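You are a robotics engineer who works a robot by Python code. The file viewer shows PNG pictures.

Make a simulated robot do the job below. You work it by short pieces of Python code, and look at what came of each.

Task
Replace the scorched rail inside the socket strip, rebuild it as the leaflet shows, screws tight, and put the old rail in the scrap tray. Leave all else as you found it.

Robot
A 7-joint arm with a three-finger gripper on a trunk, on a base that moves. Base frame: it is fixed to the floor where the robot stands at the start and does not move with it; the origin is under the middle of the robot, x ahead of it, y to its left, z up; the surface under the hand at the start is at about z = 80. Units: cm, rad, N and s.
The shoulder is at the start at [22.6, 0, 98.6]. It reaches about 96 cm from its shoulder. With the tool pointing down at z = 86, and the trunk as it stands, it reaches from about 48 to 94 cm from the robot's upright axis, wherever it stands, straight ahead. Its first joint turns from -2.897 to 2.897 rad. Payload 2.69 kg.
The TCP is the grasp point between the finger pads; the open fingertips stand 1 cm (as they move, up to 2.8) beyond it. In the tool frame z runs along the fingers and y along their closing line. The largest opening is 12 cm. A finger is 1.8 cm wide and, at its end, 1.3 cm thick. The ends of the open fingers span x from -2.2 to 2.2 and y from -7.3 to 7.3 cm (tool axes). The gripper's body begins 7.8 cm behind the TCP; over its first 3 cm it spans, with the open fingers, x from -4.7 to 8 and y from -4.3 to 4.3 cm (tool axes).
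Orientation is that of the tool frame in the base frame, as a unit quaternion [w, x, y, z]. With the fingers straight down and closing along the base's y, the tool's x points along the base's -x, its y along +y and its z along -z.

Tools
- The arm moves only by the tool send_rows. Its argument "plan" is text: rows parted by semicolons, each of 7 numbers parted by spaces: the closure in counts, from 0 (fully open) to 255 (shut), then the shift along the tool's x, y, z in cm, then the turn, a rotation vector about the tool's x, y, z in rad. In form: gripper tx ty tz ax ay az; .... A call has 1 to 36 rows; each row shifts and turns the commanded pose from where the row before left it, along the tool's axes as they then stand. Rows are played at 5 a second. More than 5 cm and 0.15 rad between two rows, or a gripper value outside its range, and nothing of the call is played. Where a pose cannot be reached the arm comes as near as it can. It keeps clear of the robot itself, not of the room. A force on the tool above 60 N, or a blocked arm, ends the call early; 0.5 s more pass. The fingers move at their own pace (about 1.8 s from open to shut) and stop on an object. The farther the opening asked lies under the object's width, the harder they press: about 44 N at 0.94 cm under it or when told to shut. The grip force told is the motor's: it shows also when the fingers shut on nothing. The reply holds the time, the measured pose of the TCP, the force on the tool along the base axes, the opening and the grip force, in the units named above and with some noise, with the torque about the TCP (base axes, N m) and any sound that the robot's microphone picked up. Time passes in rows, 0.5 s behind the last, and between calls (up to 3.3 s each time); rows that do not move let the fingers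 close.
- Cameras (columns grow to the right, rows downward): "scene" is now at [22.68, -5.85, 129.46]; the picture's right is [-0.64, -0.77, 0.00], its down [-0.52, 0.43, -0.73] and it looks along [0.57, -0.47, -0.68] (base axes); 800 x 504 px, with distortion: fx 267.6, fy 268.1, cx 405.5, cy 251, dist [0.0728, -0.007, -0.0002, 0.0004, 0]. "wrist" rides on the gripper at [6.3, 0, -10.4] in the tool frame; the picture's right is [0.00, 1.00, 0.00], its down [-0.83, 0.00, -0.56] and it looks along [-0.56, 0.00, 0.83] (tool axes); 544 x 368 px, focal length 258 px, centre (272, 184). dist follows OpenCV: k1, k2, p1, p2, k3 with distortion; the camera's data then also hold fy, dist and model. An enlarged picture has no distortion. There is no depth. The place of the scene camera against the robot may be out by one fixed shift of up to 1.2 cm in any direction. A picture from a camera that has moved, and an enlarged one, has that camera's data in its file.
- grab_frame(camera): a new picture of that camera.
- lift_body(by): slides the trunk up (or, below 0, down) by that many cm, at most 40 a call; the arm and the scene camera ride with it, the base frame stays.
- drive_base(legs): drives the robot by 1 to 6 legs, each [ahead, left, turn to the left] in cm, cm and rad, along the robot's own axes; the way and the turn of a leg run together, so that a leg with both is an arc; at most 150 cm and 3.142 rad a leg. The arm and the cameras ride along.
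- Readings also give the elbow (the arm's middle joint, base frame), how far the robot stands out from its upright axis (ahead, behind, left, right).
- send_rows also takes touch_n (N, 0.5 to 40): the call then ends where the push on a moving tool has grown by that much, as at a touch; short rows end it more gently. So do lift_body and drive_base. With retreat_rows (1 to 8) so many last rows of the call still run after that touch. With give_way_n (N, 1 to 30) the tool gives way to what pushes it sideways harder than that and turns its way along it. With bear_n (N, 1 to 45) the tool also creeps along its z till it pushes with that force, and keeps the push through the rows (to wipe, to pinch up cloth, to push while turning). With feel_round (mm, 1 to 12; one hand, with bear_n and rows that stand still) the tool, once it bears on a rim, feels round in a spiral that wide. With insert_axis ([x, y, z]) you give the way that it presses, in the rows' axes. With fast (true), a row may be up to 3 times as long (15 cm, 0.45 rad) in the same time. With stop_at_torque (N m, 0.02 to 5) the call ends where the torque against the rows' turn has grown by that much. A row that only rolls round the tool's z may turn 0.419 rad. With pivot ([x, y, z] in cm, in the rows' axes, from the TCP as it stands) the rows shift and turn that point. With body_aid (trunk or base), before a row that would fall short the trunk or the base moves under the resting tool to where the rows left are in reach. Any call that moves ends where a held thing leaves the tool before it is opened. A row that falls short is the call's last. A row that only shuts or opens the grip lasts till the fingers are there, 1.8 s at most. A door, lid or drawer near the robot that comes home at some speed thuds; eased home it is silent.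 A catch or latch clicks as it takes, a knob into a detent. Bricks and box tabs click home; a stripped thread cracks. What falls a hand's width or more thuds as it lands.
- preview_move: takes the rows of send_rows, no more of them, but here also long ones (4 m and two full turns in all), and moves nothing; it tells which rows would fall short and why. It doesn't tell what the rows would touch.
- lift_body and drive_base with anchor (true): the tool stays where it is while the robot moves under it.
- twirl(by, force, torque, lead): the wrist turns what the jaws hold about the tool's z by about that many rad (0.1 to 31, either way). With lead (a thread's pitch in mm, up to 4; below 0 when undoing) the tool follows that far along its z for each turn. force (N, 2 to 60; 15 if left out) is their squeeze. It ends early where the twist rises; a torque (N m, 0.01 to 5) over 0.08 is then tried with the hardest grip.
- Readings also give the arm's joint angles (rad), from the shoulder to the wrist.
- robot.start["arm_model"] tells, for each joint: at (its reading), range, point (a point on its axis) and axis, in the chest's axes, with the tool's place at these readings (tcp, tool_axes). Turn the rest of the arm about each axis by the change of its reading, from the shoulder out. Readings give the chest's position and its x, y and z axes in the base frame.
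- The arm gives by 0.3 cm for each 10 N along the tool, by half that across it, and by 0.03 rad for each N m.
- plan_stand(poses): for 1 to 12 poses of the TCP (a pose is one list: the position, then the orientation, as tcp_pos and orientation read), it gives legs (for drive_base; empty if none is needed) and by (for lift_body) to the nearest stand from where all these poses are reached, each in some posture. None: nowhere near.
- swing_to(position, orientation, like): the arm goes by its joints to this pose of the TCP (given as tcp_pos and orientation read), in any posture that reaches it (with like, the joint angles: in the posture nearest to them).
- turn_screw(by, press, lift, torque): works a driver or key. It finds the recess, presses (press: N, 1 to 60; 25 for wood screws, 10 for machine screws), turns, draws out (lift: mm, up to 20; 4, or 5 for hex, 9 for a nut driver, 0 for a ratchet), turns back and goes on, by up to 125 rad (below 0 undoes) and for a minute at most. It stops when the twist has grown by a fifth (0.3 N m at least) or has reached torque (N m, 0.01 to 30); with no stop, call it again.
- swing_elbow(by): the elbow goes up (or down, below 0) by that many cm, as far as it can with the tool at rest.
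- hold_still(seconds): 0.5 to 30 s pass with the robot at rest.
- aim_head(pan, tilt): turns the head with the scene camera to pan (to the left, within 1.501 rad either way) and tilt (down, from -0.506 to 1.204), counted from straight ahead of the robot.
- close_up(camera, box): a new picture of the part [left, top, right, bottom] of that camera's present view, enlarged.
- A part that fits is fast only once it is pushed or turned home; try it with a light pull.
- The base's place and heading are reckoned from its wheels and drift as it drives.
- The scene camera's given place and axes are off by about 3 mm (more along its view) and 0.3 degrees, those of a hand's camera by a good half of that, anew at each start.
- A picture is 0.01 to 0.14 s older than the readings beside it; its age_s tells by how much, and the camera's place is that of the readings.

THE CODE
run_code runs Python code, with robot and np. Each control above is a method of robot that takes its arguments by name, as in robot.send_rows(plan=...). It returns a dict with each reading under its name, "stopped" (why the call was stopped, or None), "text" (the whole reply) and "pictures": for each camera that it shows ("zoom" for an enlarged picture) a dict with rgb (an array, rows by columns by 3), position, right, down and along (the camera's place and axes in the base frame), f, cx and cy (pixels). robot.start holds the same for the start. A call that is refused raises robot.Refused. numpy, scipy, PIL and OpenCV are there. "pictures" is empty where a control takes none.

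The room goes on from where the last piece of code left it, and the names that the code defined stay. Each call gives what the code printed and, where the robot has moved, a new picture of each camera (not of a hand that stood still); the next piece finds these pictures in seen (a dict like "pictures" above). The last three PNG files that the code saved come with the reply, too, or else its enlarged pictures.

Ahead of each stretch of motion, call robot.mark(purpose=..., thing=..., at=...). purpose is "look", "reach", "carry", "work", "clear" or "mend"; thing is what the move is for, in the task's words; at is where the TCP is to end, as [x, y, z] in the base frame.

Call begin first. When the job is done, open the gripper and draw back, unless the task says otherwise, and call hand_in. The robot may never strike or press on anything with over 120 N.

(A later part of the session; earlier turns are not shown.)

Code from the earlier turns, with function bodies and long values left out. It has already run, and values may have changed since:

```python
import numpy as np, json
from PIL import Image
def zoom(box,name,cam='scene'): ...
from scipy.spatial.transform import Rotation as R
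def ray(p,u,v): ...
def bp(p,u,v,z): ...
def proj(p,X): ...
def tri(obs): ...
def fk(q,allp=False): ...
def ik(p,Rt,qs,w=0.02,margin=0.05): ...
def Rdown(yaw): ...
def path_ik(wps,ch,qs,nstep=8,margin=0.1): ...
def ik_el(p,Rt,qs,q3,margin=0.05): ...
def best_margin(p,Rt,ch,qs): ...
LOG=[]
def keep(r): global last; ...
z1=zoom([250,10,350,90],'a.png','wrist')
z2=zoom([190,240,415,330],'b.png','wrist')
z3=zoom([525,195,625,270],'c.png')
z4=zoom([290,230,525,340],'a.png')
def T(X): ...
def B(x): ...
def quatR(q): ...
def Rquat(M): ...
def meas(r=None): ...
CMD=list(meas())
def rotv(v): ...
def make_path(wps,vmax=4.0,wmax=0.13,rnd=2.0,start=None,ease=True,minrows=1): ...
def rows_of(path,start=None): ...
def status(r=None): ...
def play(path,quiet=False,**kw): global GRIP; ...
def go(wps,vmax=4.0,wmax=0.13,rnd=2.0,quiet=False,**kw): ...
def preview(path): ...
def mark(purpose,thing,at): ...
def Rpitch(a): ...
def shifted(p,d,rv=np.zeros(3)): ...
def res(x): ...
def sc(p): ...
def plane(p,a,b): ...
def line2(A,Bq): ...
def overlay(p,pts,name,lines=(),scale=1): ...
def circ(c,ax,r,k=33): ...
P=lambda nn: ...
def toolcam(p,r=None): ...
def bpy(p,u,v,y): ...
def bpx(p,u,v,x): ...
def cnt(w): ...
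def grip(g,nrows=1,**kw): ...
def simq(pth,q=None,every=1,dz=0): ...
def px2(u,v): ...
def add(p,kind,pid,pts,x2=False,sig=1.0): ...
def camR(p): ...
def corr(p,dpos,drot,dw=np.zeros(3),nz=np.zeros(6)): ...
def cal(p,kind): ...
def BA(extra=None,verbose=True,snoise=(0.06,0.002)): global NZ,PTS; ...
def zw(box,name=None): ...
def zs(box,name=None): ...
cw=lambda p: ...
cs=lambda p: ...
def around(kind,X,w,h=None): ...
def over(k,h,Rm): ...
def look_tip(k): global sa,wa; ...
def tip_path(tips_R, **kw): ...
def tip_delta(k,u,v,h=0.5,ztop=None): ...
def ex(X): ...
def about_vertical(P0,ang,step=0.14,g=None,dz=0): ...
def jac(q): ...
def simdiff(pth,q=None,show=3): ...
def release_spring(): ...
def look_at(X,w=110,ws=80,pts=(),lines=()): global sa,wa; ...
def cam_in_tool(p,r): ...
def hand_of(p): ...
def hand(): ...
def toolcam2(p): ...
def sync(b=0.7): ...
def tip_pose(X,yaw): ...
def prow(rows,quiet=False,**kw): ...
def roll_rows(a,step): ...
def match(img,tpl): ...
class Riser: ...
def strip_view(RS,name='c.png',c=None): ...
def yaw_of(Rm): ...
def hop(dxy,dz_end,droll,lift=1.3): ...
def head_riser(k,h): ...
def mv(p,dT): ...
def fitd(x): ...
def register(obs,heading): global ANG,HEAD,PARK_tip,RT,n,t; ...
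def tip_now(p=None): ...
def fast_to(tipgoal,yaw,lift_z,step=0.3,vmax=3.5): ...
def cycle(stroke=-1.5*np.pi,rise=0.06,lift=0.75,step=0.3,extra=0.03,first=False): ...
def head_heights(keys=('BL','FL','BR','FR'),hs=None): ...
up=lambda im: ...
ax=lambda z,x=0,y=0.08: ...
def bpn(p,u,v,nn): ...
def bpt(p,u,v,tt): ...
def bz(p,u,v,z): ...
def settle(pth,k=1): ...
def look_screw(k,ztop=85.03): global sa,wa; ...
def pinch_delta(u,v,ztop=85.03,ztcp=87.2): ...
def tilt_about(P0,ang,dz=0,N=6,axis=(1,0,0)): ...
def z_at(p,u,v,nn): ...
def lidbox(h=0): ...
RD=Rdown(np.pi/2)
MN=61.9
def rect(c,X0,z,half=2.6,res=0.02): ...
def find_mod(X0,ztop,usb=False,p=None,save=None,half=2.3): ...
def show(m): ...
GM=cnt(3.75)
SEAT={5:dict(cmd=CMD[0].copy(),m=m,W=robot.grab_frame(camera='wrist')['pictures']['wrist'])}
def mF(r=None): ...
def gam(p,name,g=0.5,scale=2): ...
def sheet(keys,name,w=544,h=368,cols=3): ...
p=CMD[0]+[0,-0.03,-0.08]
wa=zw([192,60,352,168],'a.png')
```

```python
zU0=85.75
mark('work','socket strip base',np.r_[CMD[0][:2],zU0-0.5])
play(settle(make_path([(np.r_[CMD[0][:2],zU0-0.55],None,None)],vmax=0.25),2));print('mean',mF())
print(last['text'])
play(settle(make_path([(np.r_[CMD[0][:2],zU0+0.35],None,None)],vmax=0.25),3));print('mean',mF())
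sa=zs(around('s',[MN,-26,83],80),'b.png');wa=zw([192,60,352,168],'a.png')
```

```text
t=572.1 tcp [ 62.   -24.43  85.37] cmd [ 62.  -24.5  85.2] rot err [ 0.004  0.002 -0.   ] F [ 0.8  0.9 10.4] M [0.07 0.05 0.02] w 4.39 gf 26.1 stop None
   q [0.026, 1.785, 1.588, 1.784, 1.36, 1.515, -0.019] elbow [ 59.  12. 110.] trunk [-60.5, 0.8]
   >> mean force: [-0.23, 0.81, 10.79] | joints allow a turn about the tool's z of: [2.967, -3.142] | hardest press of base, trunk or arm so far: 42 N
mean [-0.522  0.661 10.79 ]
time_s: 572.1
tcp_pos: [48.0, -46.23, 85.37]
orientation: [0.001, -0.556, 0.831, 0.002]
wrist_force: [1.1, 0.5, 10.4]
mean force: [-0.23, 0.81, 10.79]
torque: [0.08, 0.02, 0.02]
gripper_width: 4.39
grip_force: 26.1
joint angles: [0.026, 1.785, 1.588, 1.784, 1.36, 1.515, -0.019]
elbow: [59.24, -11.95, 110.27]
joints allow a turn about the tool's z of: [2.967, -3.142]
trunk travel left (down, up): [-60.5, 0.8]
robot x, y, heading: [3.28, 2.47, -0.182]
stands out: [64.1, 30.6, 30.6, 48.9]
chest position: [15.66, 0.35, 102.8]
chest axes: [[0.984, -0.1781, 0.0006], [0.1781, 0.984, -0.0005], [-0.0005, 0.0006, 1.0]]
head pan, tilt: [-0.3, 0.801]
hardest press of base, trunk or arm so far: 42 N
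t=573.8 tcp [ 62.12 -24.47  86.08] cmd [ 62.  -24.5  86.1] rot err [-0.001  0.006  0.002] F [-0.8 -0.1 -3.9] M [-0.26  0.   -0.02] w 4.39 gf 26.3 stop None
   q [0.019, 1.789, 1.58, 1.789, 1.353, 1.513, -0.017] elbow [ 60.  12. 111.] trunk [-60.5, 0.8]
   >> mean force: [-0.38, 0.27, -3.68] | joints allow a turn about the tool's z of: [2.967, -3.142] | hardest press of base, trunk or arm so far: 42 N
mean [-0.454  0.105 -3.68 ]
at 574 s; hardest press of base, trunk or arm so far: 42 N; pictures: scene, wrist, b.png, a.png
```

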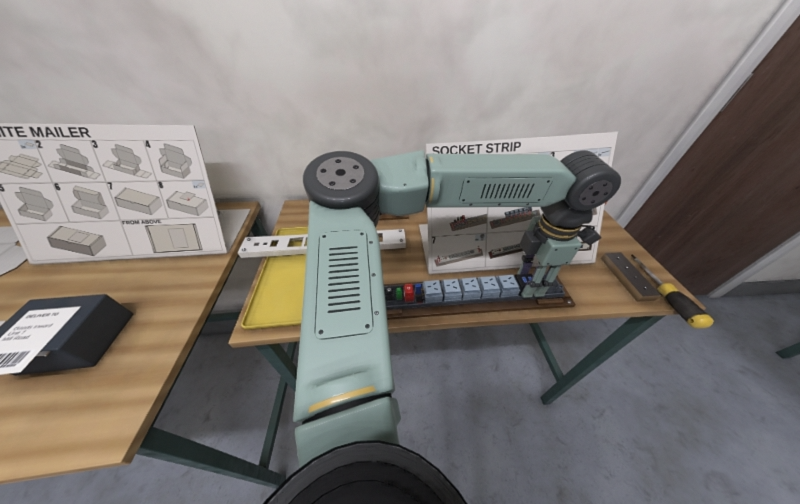

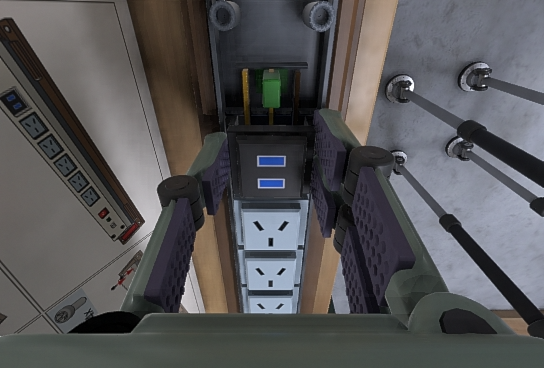

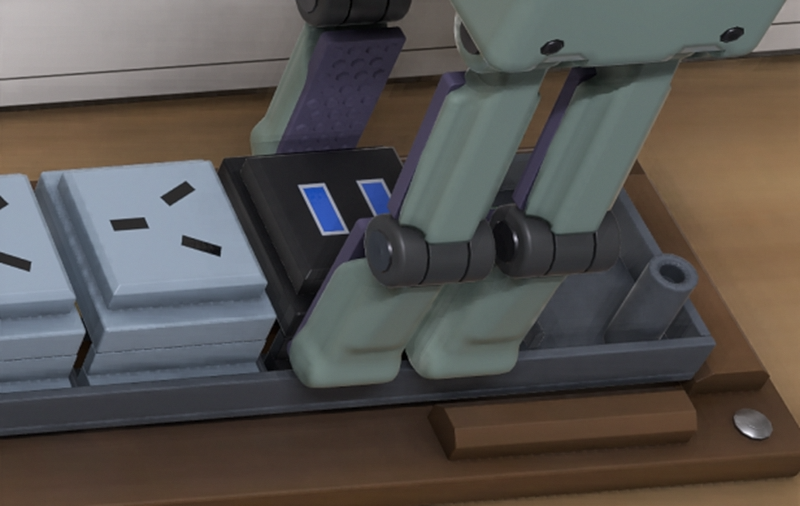

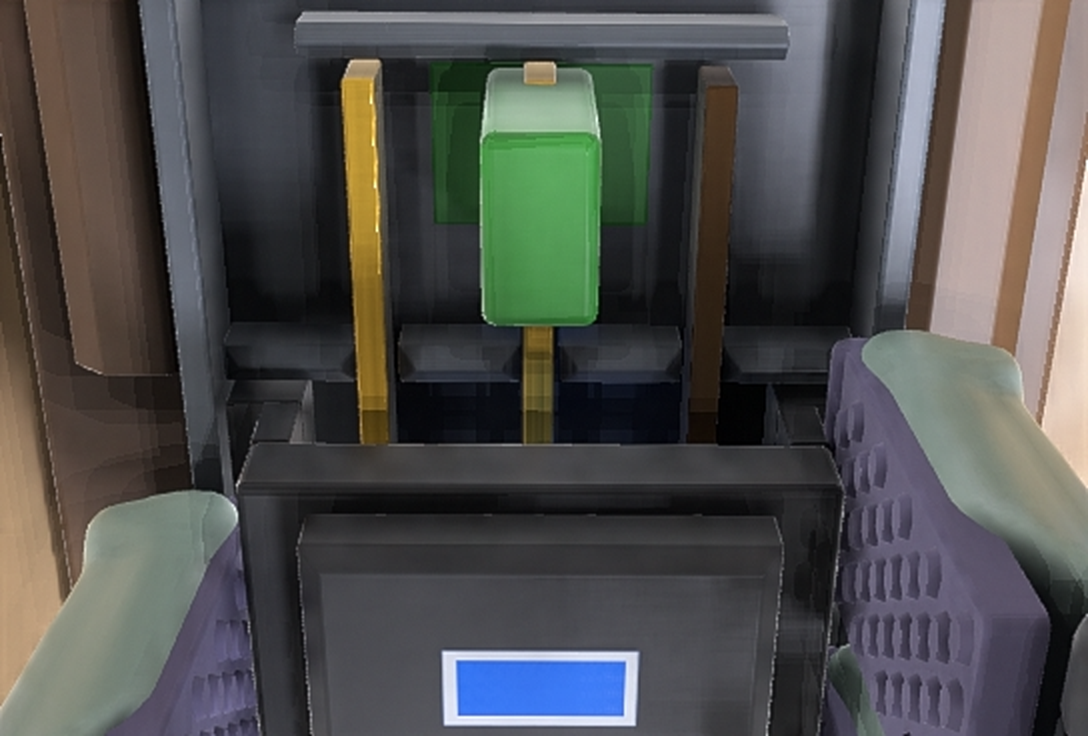

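```python
mark('work','USB module',np.r_[CMD[0][0],-25.0,zU0])
p=np.r_[CMD[0][:2],zU0-0.1]
play([(p+[0,0,0.2],RD,255),(p,RD,255)]+settle(make_path([(p+[0,-0.5,0],RD,255)],vmax=0.2,start=(p,RD)),3));print('mean',mF())
sa=zs(around('s',[MN,-26,83],80),'b.png');wa=zw([192,60,352,168],'a.png')
```

```text
t=575.8 tcp [ 62.17 -24.53  85.49] cmd [ 62.   -25.    85.65] rot err [ 0.022  0.007 -0.   ] F [-0.9  7.2  1. ] M [ 0.25  0.02 -0.04] w 4.39 gf 43.1 stop None
   q [0.04, 1.789, 1.593, 1.772, 1.354, 1.525, -0.019] elbow [ 59.  11. 111.] trunk [-60.5, 0.8]
   >> mean force: [2.49, 6.8, 0.61] | joints allow a turn about the tool's z of: [2.967, -3.142] | heard: pop | hardest press of base, trunk or arm so far: 42 N
mean [-0.292  7.236  0.61 ]
at 576 s; hardest press of base, trunk or arm so far: 42 N; pictures: scene, wrist, b.png, a.png
```

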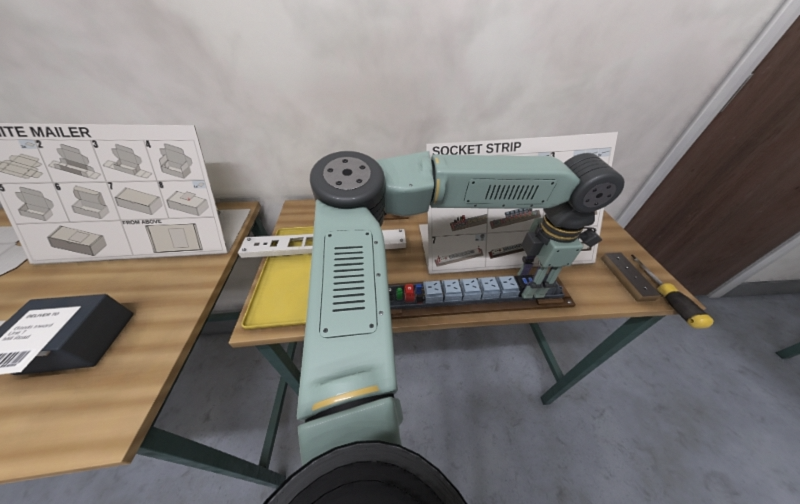

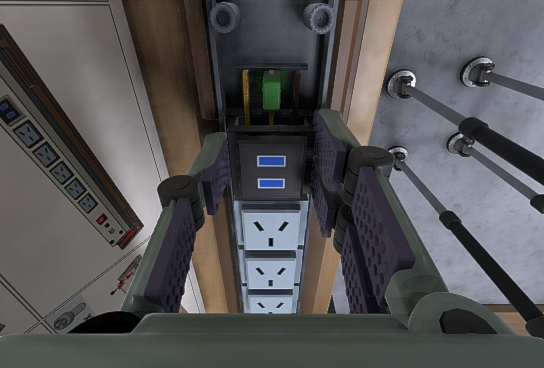

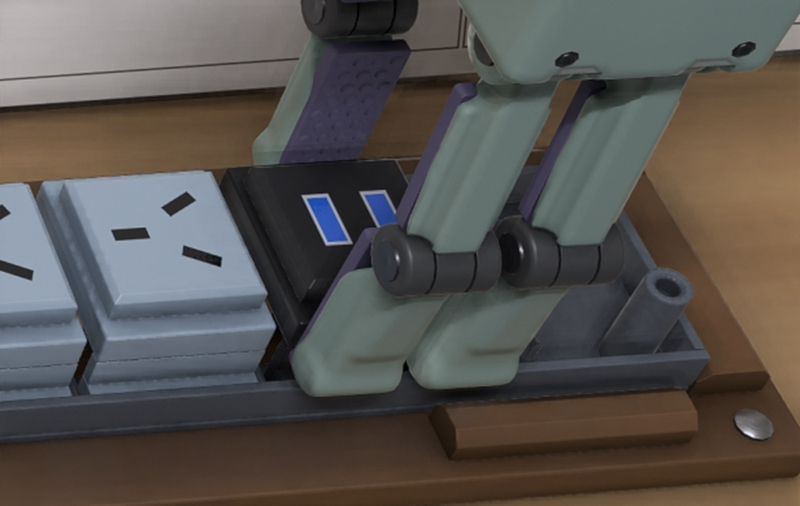

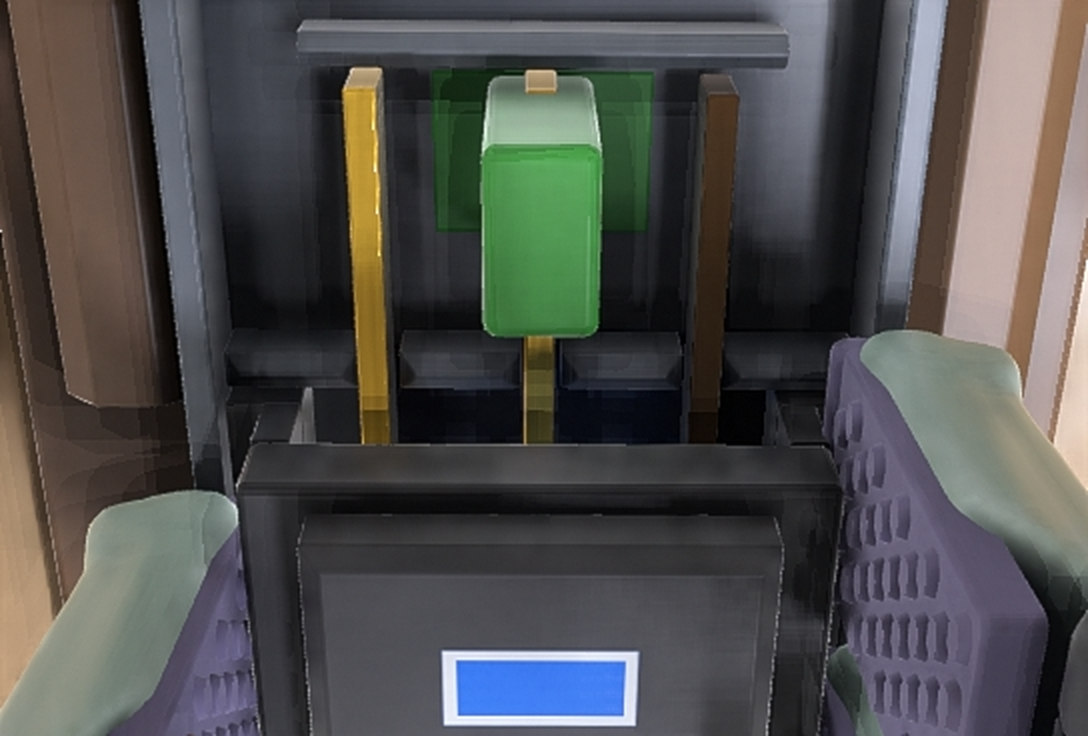

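```python
mark('carry','USB module',[63,19.5,84])
p=CMD[0].copy()
play(settle(make_path([(p+[0,0.38,0.1],None,None),(p+[0,0.42,1.6],None,None)],vmax=0.3,rnd=0),2),touch_n=12);print('mean',mF())
sa=zs(around('s',[MN,-26,83],80),'b.png');wa=zw([192,60,352,168]);gam(wa,'a.png',0.6)
```

```text
t=578.0 tcp [ 61.97 -24.56  86.94] cmd [ 62.   -24.58  87.25] rot err [ 0.006  0.006 -0.   ] F [-0.5 -0.3 -0.1] M [ 0.02  0.01 -0.02] w 4.39 gf 42.6 stop None
   q [0.026, 1.806, 1.566, 1.777, 1.333, 1.534, -0.016] elbow [ 59.  11. 111.] trunk [-60.5, 0.8]
   >> mean force: [0.0, 0.2, -0.52] | joints allow a turn about the tool's z of: [2.967, -3.142] | hardest press of base, trunk or arm so far: 42 N
mean [-0.076  0.185 -0.52 ]
at 578 s; hardest press of base, trunk or arm so far: 42 N; pictures: scene, wrist, b.png, a.png
```

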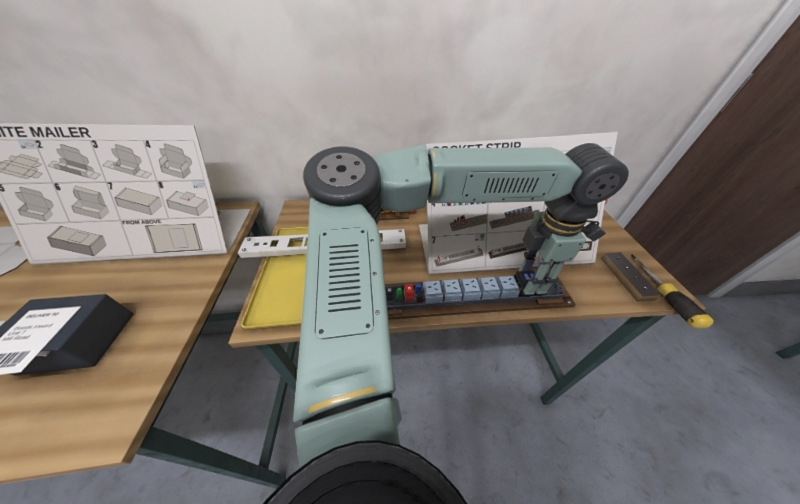

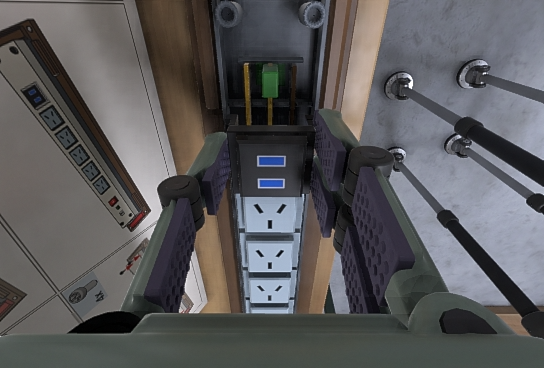

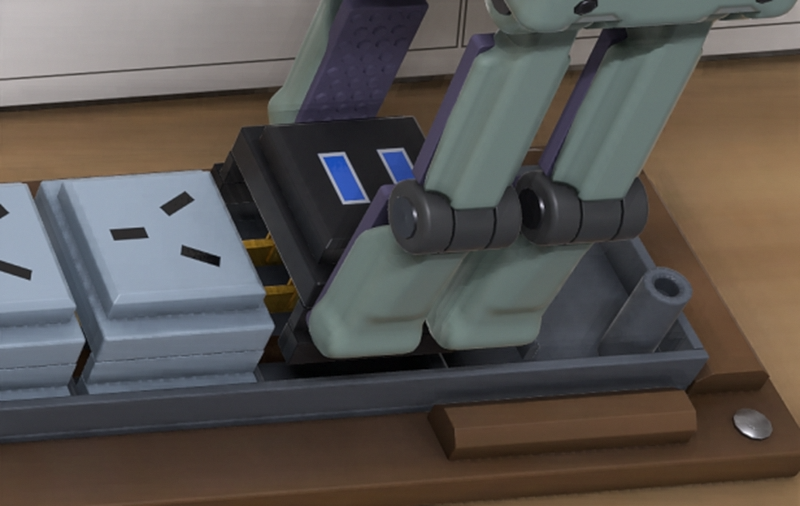

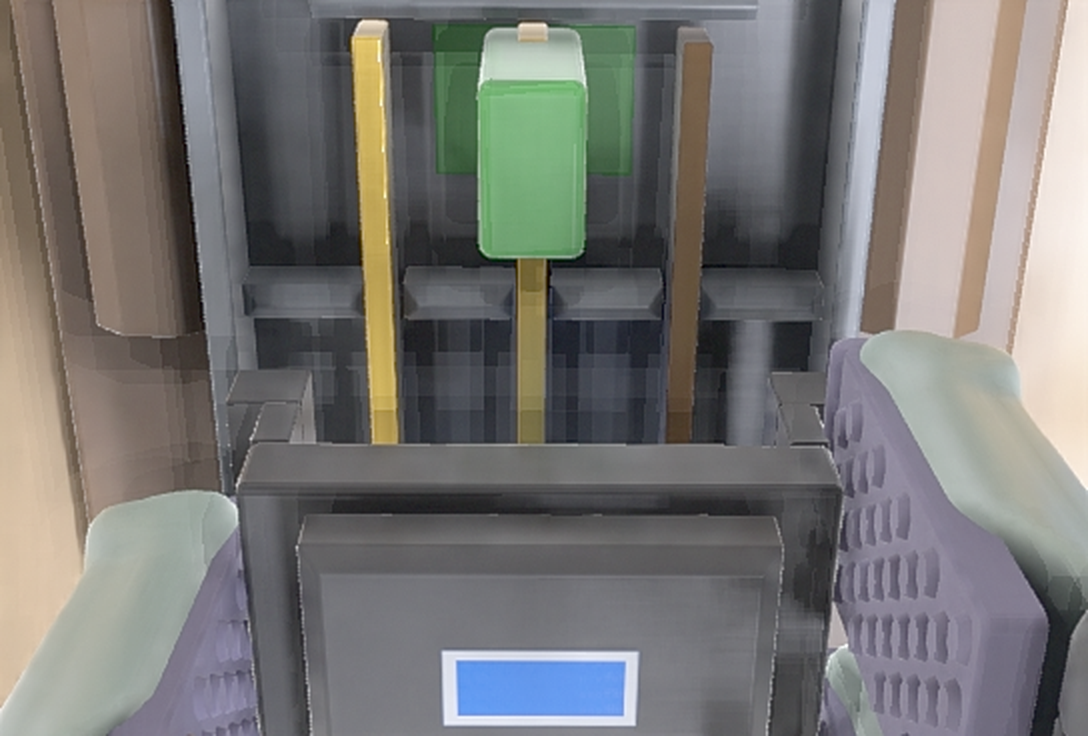

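```python
SLOT={5:(71.5,30.5),4:(63.3,30.5),3:(71.5,25.0),2:(63.3,25.0),1:(71.5,19.5),0:(63.3,19.5)}
NAME={5:'USB module',4:'socket 5',3:'socket 4',2:'socket 3',1:'socket 2',0:'socket 1'}
PUT={}
def heard(r=None):
    r=r or last;return [l for l in r['text'].split('\n') if l.startswith('heard')]
def to_tray(k):
    s=np.array([SLOT[k][0],SLOT[k][1]-0.4,85.4]);mark('carry',NAME[k],s-[0,0,1])
    a=CMD[0]
    wps=[(np.r_[a[:2],90.0],RD,None),(np.array([62.3,a[1]+4,90.8]),RD,None),(np.array([62.8,8,90.8]),RD,None),(np.r_[s[0],s[1]-1.5,90.2],RD,None),(np.r_[s[:2],88.3],RD,None),(s,RD,None)]
    play(make_path(wps,vmax=4.0,rnd=1.6),quiet=True)
    tp,_=hand();print('above tray',tp.round(2))
    r=play(make_path([(CMD[0]+[0,0,-(tp[2]-83.9)],None,None)],vmax=0.25,ease=False),touch_n=3.5)
    return r
to_tray(5)
m=find_mod(np.array(SLOT[5]),hand()[0][2]-0.8,True);show(m)
sa=zs(around('s',[SLOT[5][0],SLOT[5][1],82],80),'b.png')
```

```text
above tray [71.46 30.19 85.42]
t=583.7 tcp [71.53 30.09 84.57] cmd [71.53 30.09 84.57] rot err [0. 0. 0.] F [ 0.7 -0.5  0.1] M [ 0.01 -0.01  0.  ] w 4.39 gf 42.9 stop stopped in row 7: the force on the tool changed by as much as was asked; the commanded pose now lies on the row's line, as far along as the tool got
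   q [-1.073, 1.632, 1.487, 1.714, 1.503, 1.653, 1.138] elbow [ 38.  42. 105.] trunk [-60.4, 0.9]
   >> joints allow a turn about the tool's z of: [1.745, -4.189] | hardest press of base, trunk or arm so far: 42 N | stopped in row 7: the force on the tool changed by as much as was asked; the commanded pose now lies on the row's line, as far along as the tool got
  module [71.37 30.53 83.71] ang -0.003 scale 0.999 in tool [-0.4   0.08  0.8 ] dyaw -0.003 hand [71.45 30.12 84.51]
at 584 s; hardest press of base, trunk or arm so far: 42 N; pictures: scene, wrist, b.png
```

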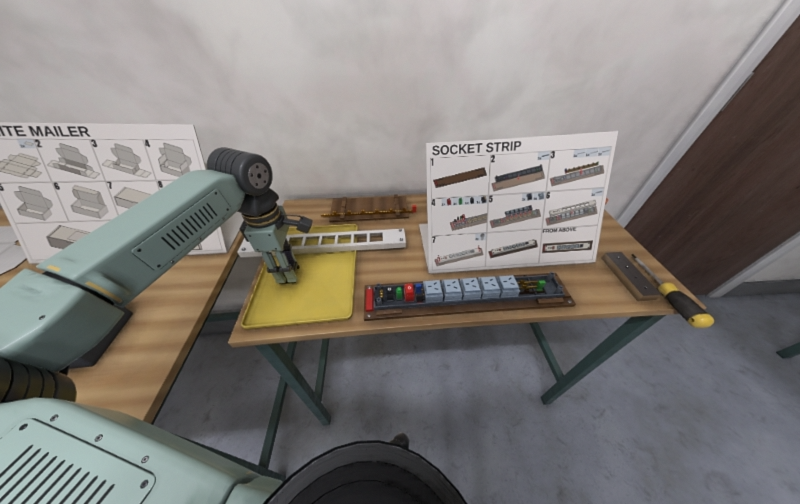

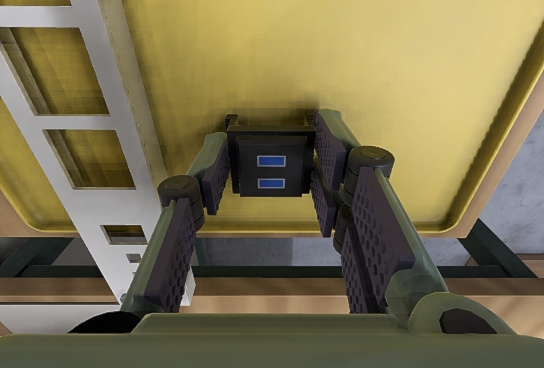

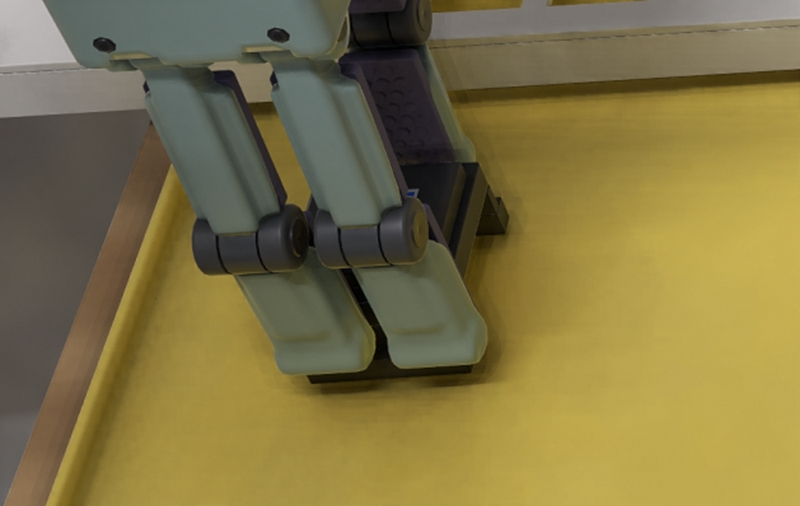

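```python
MT=[-2.98,-7.2,-11.45,-15.7,-19.93,-24.15]
def release_in_tray(k):
    PUT[k]=dict(cmd=CMD[0].copy(),hand=hand()[0])
    mark('clear',NAME[k],CMD[0]+[0,0,3])
    grip(cnt(5.6),1,quiet=True)
def zhand(m):  # hand height from the size of the module's pattern
    h=m['tp'][2]+10.4-m['X'][2];return m['tp'][2]+(1/m['sc']-1)*h
def over_module(k):
    tg=np.array([MN+0.1,MT[k]-0.4,88.3]);mark('reach',NAME[k],np.r_[tg[:2],85.45])
    a=CMD[0]
    wps=[(np.r_[a[:2],87.8],RD,None),(np.array([0.5*(a[0]+62.5),a[1]-5,89.3]),RD,None),(np.array([62.3,8,89.3]),RD,None),(np.r_[tg[0],tg[1]+2,89.2],RD,None),(tg,RD,None)]
    play(make_path(wps,vmax=4.0,rnd=1.6),quiet=True)
    m=find_mod([MN,MT[k]],84.55,k==5);show(m);return m
def down_on(m,dz_top=0.92,g=None,k=None):
    d=m['R']@(m['loc']-np.array([-0.4,0.06,0]));d[2]=m['X'][2]+dz_top-zhand(m)
    play(make_path([(CMD[0]+d,rotv([0,0,m['dyaw']])@CMD[1],g)],vmax=1.2),quiet=True,touch_n=8)
    m2=find_mod(m['X'][:2],m['X'][2],k==5);show(m2);print('  z above top %.2f'%(zhand(m2)-m2['X'][2]),last['stopped']);return m2
release_in_tray(5)
m=over_module(4)
m=down_on(m,g=cnt(5.3),k=4)
status()
```

```text
module [ 61.88 -19.76  84.55] ang -0.003 scale 1.009 in tool [-0.14  0.15  3.69] dyaw -0.003 hand [ 62.01 -19.9   88.24]
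  module [ 61.87 -20.06  84.55] ang -0.002 scale 1.001 in tool [-0.51 -0.02  1.03] dyaw -0.003 hand [ 61.84 -20.57  85.58]
  z above top 1.02 None
t=589.5 tcp [ 62.   -20.58  85.62] cmd [ 61.93 -20.59  85.65] rot err [-0.003 -0.005  0.003] F [-0.1 -0.5  0.2] M [ 0.02 -0.04  0.01] w 5.38 gf 0.0 stop None
   q [-0.093, 1.794, 1.566, 1.892, 1.361, 1.503, -0.01] elbow [ 59.  16. 111.] trunk [-60.4, 0.9]
   >> joints allow a turn about the tool's z of: [2.967, -3.142] | hardest press of base, trunk or arm so far: 42 N
at 589 s; hardest press of base, trunk or arm so far: 42 N; pictures: scene, wrist, 647_zoom.png, 650_zoom.png
```

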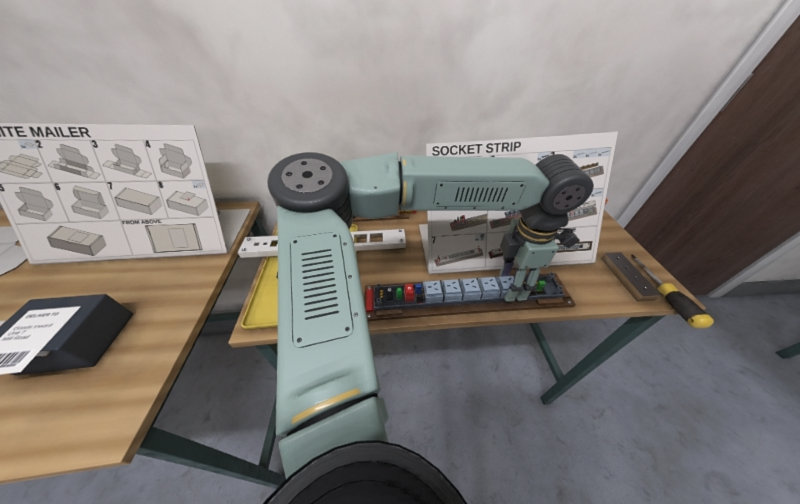

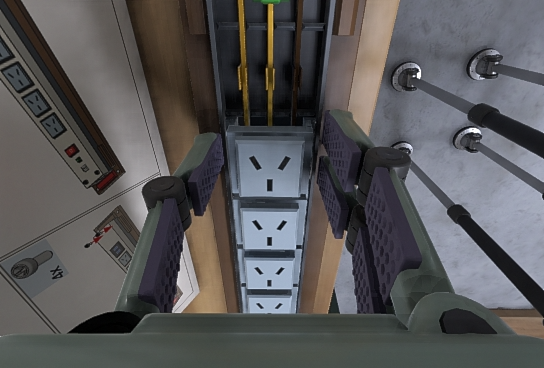

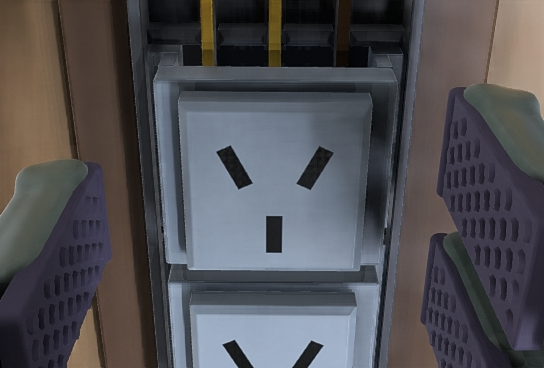

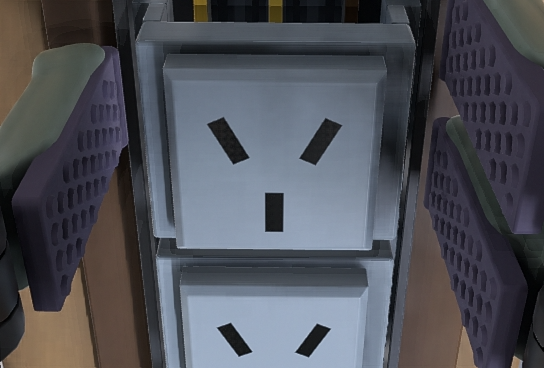

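```python
def pop_out(k,m,push=0.5):
    d=m['R']@(m['loc']-np.array([m['loc'][0],0.06,0]));d[2]=m['X'][2]+0.92-zhand(m)
    p=CMD[0]+d;Rm=CMD[1].copy()
    play([(p,Rm,cnt(4.8)),(p,Rm,255)],quiet=True)
    mm=find_mod(m['X'][:2],84.55,k==5);show(mm);print('  w',last['gripper_width'],'gf',last['grip_force'],'F',T(last['wrist_force']).round(1),heard())
    SEAT[k]=dict(cmd=CMD[0].copy(),m=mm,W=robot.grab_frame(camera='wrist')['pictures']['wrist'])
    mark('work',NAME[k],p+[0,-push,0])
    play(make_path([(p+[0,-push,0],Rm,255)],vmax=0.25,ease=False),quiet=True)
    print('  pushed: F',T(last['wrist_force']).round(1),'M',T(last['torque']).round(2),heard())
    return p,bool(heard())
def lift_out(k,p):
    mark('carry',NAME[k],[SLOT[k][0],SLOT[k][1],84.5])
    play(make_path([(p+[0,-0.08,0.12],None,None),(p+[0,-0.05,1.3],None,None)],vmax=0.4,rnd=0,ease=False),quiet=True,touch_n=14)
    F=T(last['wrist_force']);print('  lifted: F',F.round(1),'M',T(last['torque']).round(2),heard(),last['stopped']);return F[2]>-1.8
p,ok=pop_out(4,m)
if ok: ok=lift_out(4,p)
sa=zs(around('s',[MN,-22,83],80),'b.png')
```

```text
module [ 61.84 -20.05  84.55] ang -0.003 scale 1.004 in tool [-0.55  0.05  0.96] dyaw -0.004 hand [ 61.89 -20.6   85.51]
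  w 4.42 gf 42.5 F [-0.6  0.4  0.2] []
  pushed: F [0.2 8.  2.4] M [ 0.33  0.01 -0.04] ['heard: pop']
  lifted: F [ 0.3 -0.2  0.6] M [ 0.    0.02 -0.01] [] None
at 593 s; hardest press of base, trunk or arm so far: 42 N; pictures: scene, wrist, b.png
```

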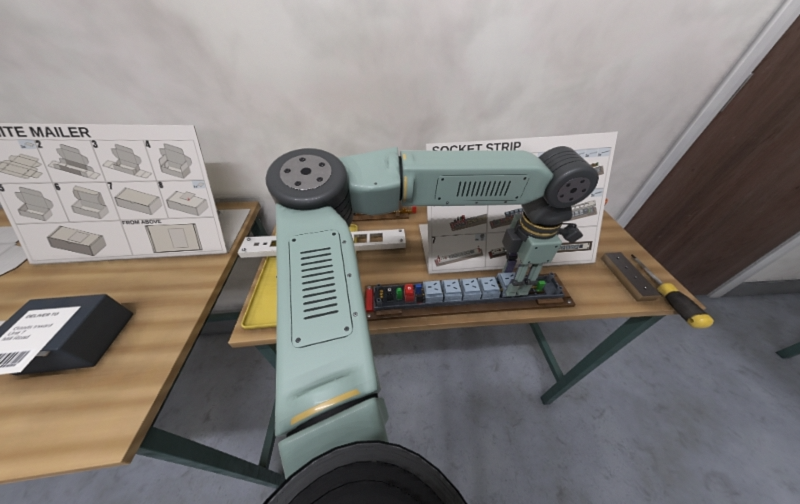

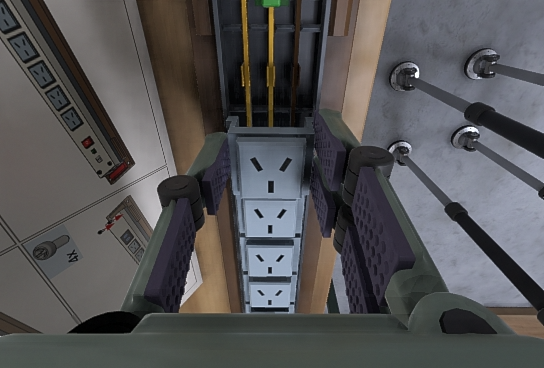

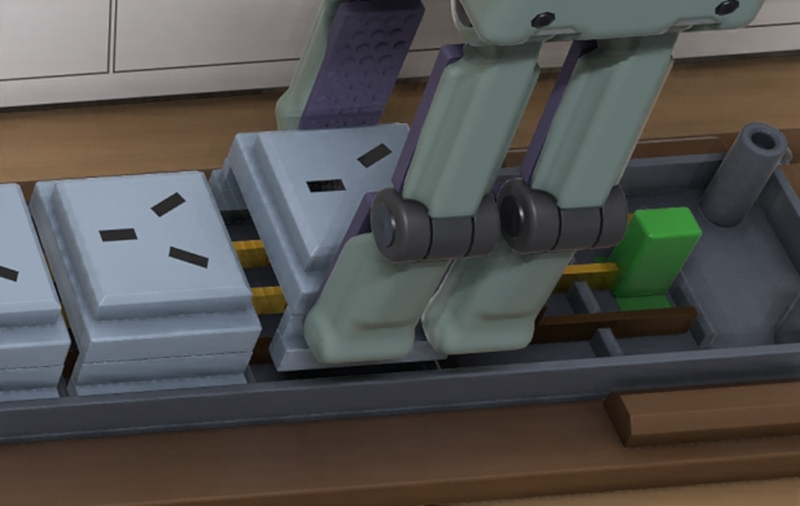

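```python
def to_tray(k):
    s=np.array([SLOT[k][0],SLOT[k][1]-0.4,85.4]);mark('carry',NAME[k],s-[0,0,0.8])
    a=CMD[0]
    wps=[(np.r_[a[0],a[1]-0.3,90.2],RD,None),(np.array([62.3,a[1]+4,90.8]),RD,None),(np.array([62.8,max(8,a[1]+8),90.8]),RD,None),(np.r_[s[0],s[1]-1.0,90.2],RD,None),(np.r_[s[:2],88.3],RD,None),(s,RD,None)]
    play(make_path(wps,vmax=4.0,rnd=1.6),quiet=True)
    tp,_=hand();print('above tray',tp.round(2))
    r=play(make_path([(CMD[0]+[0,0,-(tp[2]-84.1)],None,None)],vmax=0.25,ease=False),touch_n=3.5,quiet=True)
    print('  set down at',hand()[0].round(2),r['stopped'] and r['stopped'][:20],T(r['wrist_force']).round(1),heard())
    assert r['stopped'] or T(r['wrist_force'])[2]>1
def next_out(k):
    to_tray(k+1);release_in_tray(k+1)
    m=over_module(k);m=down_on(m,g=cnt(5.3),k=k)
    assert abs(m['loc'][1]-0.06)<0.3 and -0.8<m['loc'][0]<-0.15
    p,ok=pop_out(k,m)
    assert ok
    assert lift_out(k,p)
next_out(3)
sa=zs(around('s',[MN,-18,83],90),'b.png')
```

```text
above tray [63.13 29.97 85.26]
  set down at [63.23 30.28 84.6 ] stopped in row 5: th [-0.3 -0.   1.4] []
  module [ 61.97 -15.66  84.55] ang -0.003 scale 0.997 in tool [-0.29 -0.15  3.52] dyaw -0.006 hand [ 61.83 -15.96  88.07]
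  module [ 61.93 -15.8   84.55] ang -0.005 scale 1.002 in tool [-0.49  0.06  1.  ] dyaw 0.002 hand [ 61.99 -16.29  85.55]
  z above top 0.97 None
  module [ 61.82 -15.72  84.55] ang -0.006 scale 1.005 in tool [-0.53  0.06  0.92] dyaw 0.002 hand [ 61.88 -16.26  85.47]
  w 4.41 gf 38.1 F [-0.2 -0.5  0.8] []
  pushed: F [-2.5 11.6 -0.1] M [-0.13 -0.05 -0.07] []
Traceback (most recent call last):
  File "code140", line 18, in <module>
    next_out(3)
    ~~~~~~~~^^^
  File "code140", line 16, in next_out
    assert ok
           ^^
AssertionError
at 605 s; hardest press of base, trunk or arm so far: 42 N; pictures: scene, wrist, 669_zoom.png, 672_zoom.png, 675_zoom.png
```

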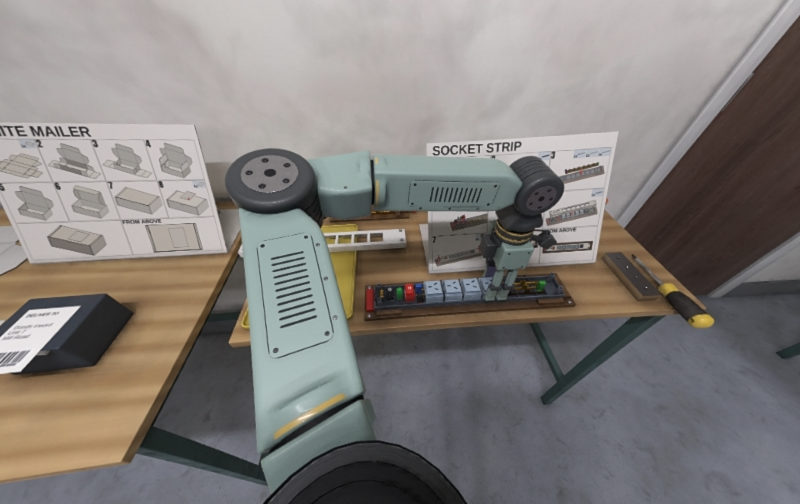

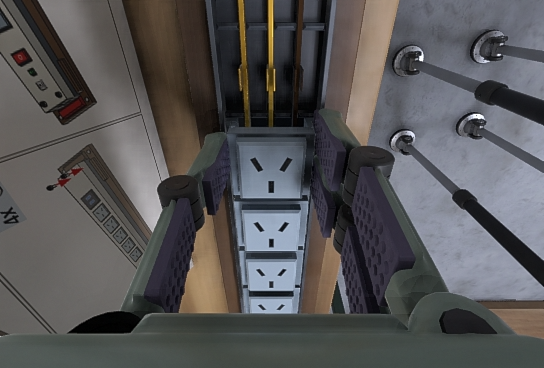

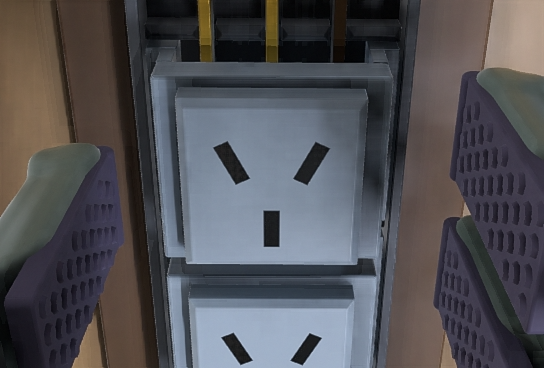

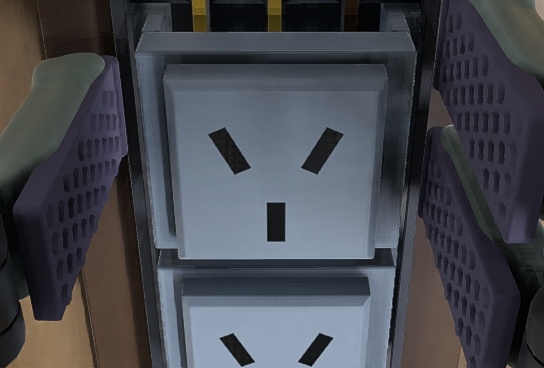

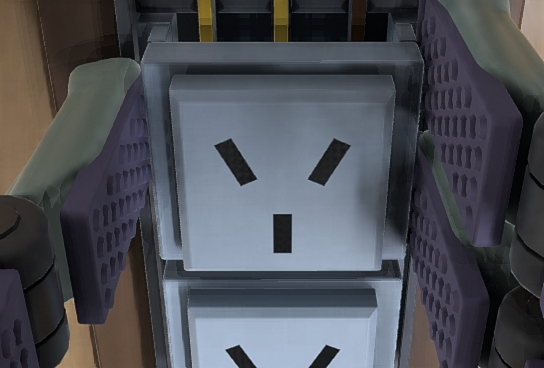

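```python
def push_more(n=2):
    for i in range(n):
        play([(CMD[0]+[0,-0.17,0],CMD[1],255)],quiet=True)
        print('  more: F',T(last['wrist_force']).round(1),'M',T(last['torque']).round(2),heard())
        if heard():return True
    return False
p=SEAT[3]['cmd']
assert push_more()
assert lift_out(3,p)
sa=zs(around('s',[MN,-18,83],90),'b.png')
```

```text
more: F [-2.9 15.6  1.2] M [-0.02  0.   -0.06] []
  more: F [-2.1 21.3 -0.1] M [ 0.09 -0.01  0.  ] []
Traceback (most recent call last):
  File "code141", line 9, in <module>
    assert push_more()
           ~~~~~~~~~^^
AssertionError
at 606 s; hardest press of base, trunk or arm so far: 42 N; pictures: scene, wrist
```

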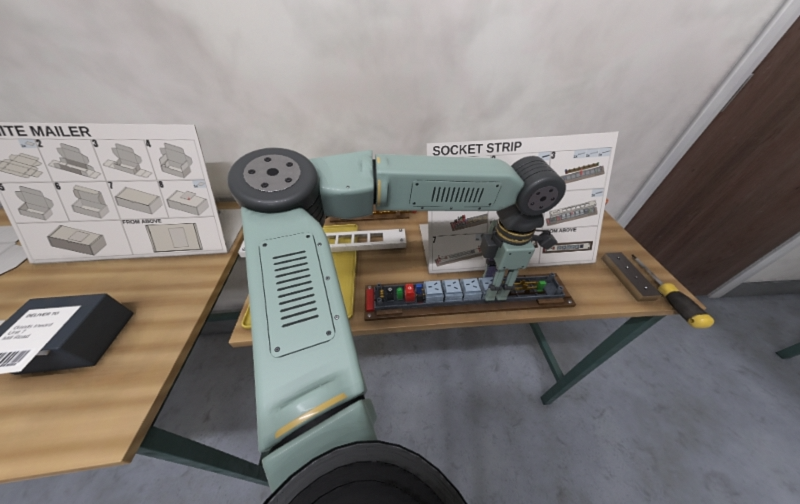

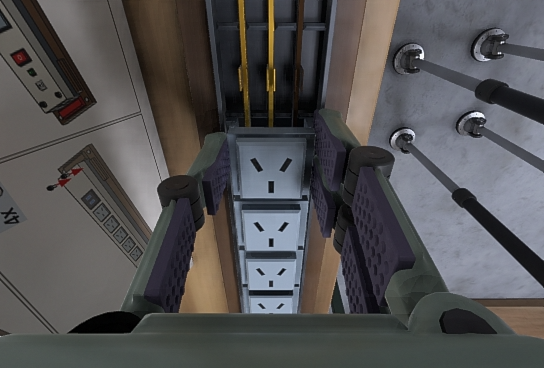

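```python
for r in LOG[-22:]:
    p,Rm=meas(r)
    print('t=%.1f'%r['time_s'],p.round(2),'rot',R.from_matrix(Rm@RD.T).as_rotvec().round(3),'F',T(r['wrist_force']).round(1),'M',T(r['torque']).round(2),'w',r['gripper_width'],r['grip_force'],r['trunk travel left (down, up)'][1],heard(r))
sa=zs(around('s',[MN,-10,83],230),'b.png');wa=zw([192,60,352,168]);gam(wa,'a.png',0.6)
m=find_mod([MN,MT[3]],84.55);show(m);m=find_mod([MN,MT[2]],84.55);show(m)
```

```text
t=570.6 [ 62.17 -24.31  85.63] rot [-0.001  0.006 -0.   ] F [-0.3 -0.2 -2.4] M [-0.17  0.01  0.01] w 4.39 26.0 0.8 []
t=572.1 [ 62.   -24.43  85.37] rot [ 0.004  0.002 -0.   ] F [ 0.8  0.9 10.4] M [0.07 0.05 0.02] w 4.39 26.1 0.8 []
t=573.8 [ 62.12 -24.47  86.08] rot [-0.001  0.006  0.002] F [-0.8 -0.1 -3.9] M [-0.26  0.   -0.02] w 4.39 26.3 0.8 []
t=575.8 [ 62.17 -24.53  85.49] rot [ 0.022  0.007 -0.   ] F [-0.9  7.2  1. ] M [ 0.25  0.02 -0.04] w 4.39 43.1 0.8 ['heard: pop']
t=578.0 [ 61.97 -24.56  86.94] rot [ 0.006  0.006 -0.   ] F [-0.5 -0.3 -0.1] M [ 0.02  0.01 -0.02] w 4.39 42.6 0.8 []
t=581.9 [71.49 30.11 85.46] rot [ 0.008  0.004 -0.   ] F [ 0.  -0.6 -0.2] M [-0.01  0.03  0.  ] w 4.39 43.3 0.8 []
t=583.7 [71.53 30.09 84.57] rot [ 0.008  0.004 -0.   ] F [ 0.7 -0.5  0.1] M [ 0.01 -0.01  0.  ] w 4.39 42.9 0.9 []
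t=584.3 [71.53 30.09 84.57] rot [ 0.008  0.004 -0.   ] F [-0.8  1.   0.7] M [ 0.   -0.01  0.02] w 5.6 0.0 0.9 []
t=588.0 [ 62.08 -20.03  88.23] rot [-0.001 -0.004 -0.   ] F [ 0.3 -0.1 -0.1] M [-0.   -0.04  0.  ] w 5.6 0.0 0.9 []
t=589.5 [ 62.   -20.58  85.62] rot [-0.003 -0.005 -0.   ] F [-0.1 -0.5  0.2] M [ 0.02 -0.04  0.01] w 5.38 0.0 0.9 []
t=590.5 [ 62.04 -20.52  85.59] rot [-0.003 -0.005 -0.   ] F [-0.6  0.4  0.2] M [0.   0.   0.03] w 4.42 42.5 0.9 []
t=591.3 [ 62.14 -20.66  85.58] rot [ 0.007 -0.007 -0.   ] F [0.2 8.  2.4] M [ 0.33  0.01 -0.04] w 4.42 42.0 0.9 ['heard: pop']
t=592.7 [ 62.14 -20.45  86.81] rot [-0.002 -0.003  0.002] F [ 0.3 -0.2  0.6] M [ 0.    0.02 -0.01] w 4.42 41.9 0.9 []
t=596.3 [63.35 30.   85.27] rot [-0.002 -0.003  0.002] F [ 0.   0.2 -0.1] M [-0.    0.01  0.04] w 4.42 42.2 0.9 []
t=597.9 [63.36 30.25 84.64] rot [-0.002 -0.003  0.002] F [-0.3 -0.   1.4] M [0.   0.   0.02] w 4.42 41.8 0.9 []
t=598.4 [63.35 30.25 84.63] rot [-0.002 -0.003  0.002] F [-0.   0.6 -0.5] M [0.04 0.02 0.04] w 5.57 0.2 0.9 []
t=601.7 [ 61.96 -16.18  88.3 ] rot [ 0.002  0.003 -0.003] F [ 0.5 -0.6 -0.3] M [-0.02  0.02 -0.02] w 5.57 0.1 0.9 []
t=603.2 [ 62.07 -16.17  85.61] rot [ 0.003  0.005 -0.007] F [-0.4  0.   0.5] M [0.05 0.02 0.  ] w 5.27 0.0 0.9 []
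t=604.4 [ 62.03 -16.33  85.57] rot [ 0.001  0.002 -0.007] F [-0.2 -0.5  0.8] M [ 0.01 -0.02  0.01] w 4.41 38.1 0.9 []
t=605.2 [ 62.04 -16.34  85.57] rot [ 0.005  0.004 -0.007] F [-2.5 11.6 -0.1] M [-0.13 -0.05 -0.07] w 4.41 42.3 0.9 []
t=605.6 [ 62.04 -16.34  85.57] rot [ 0.002  0.003 -0.007] F [-2.9 15.6  1.2] M [-0.02  0.   -0.06] w 4.41 41.8 0.9 []
t=606.1 [ 62.04 -16.36  85.57] rot [ 0.012  0.004 -0.006] F [-2.1 21.3 -0.1] M [ 0.09 -0.01  0.  ] w 4.41 42.9 0.9 []
  module [ 61.8  -15.79  84.55] ang -0.008 scale 0.999 in tool [-0.5   0.06  0.82] dyaw -0.002 hand [ 61.87 -16.3   85.37]
  module [ 61.83 -11.56  84.55] ang -0.008 scale 0.999 in tool [-4.72  0.06  0.88] dyaw -0.001 hand [ 61.87 -16.3   85.37]
at 606 s; hardest press of base, trunk or arm so far: 42 N; pictures: b.png, a.png
```

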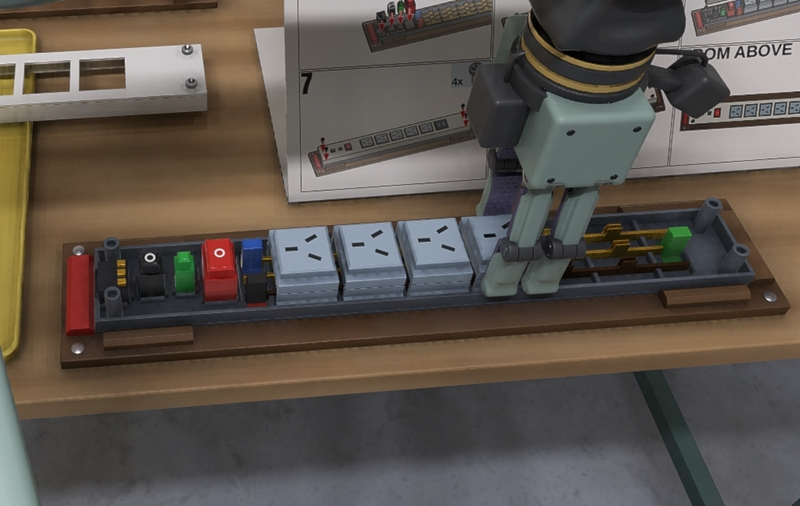

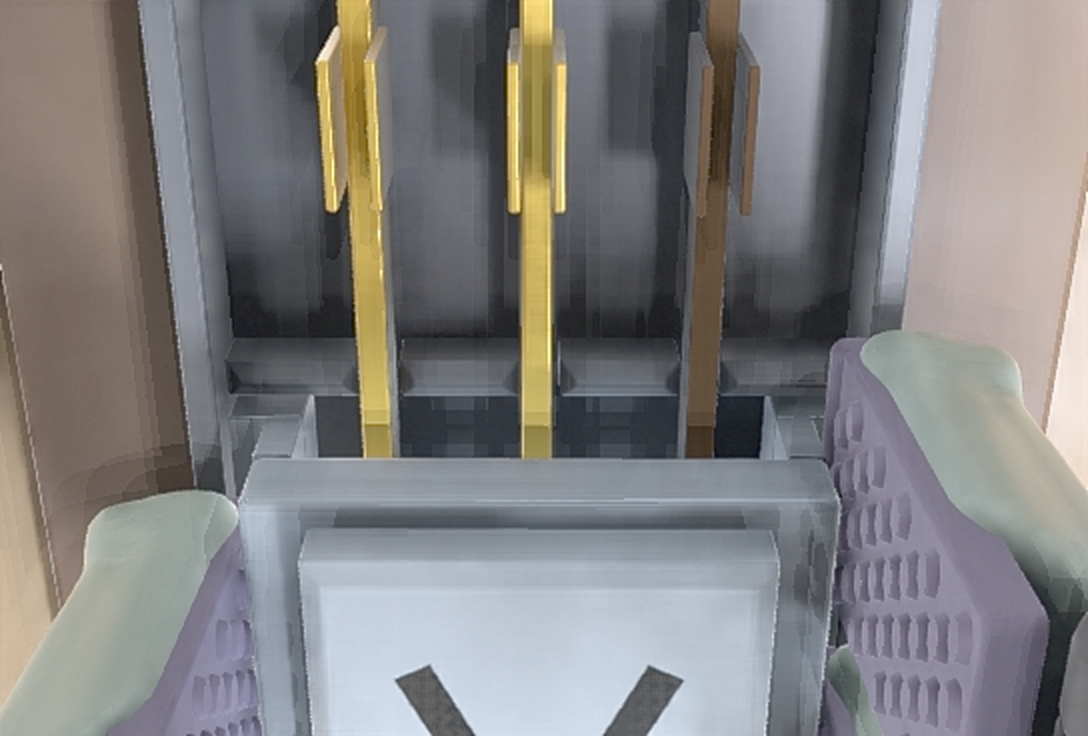

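```python
mark('work',NAME[3],CMD[0]+[0,0.1,0.3])
play(make_path([(CMD[0]+[-0.03,0.1,0.3],None,None)],vmax=0.15,ease=False))
sa=zs(around('s',[MN,-10,83],230),'b.png')
```

```text
t=607.1 tcp [ 61.99 -16.41  85.64] cmd [ 62.16 -16.94  85.91] rot err [0.029 0.004 0.001] F [-2.5 15.2 -1.7] M [0.64 0.08 0.05] w 4.41 gf 42.0 stop None
   q [-0.187, 1.824, 1.574, 1.953, 1.332, 1.503, 0.035] elbow [ 58.  19. 112.] trunk [-60.4, 0.9]
   >> joints allow a turn about the tool's z of: [2.967, -3.142] | heard: pop | hardest press of base, trunk or arm so far: 42 N
at 607 s; hardest press of base, trunk or arm so far: 42 N; pictures: scene, wrist, b.png
```

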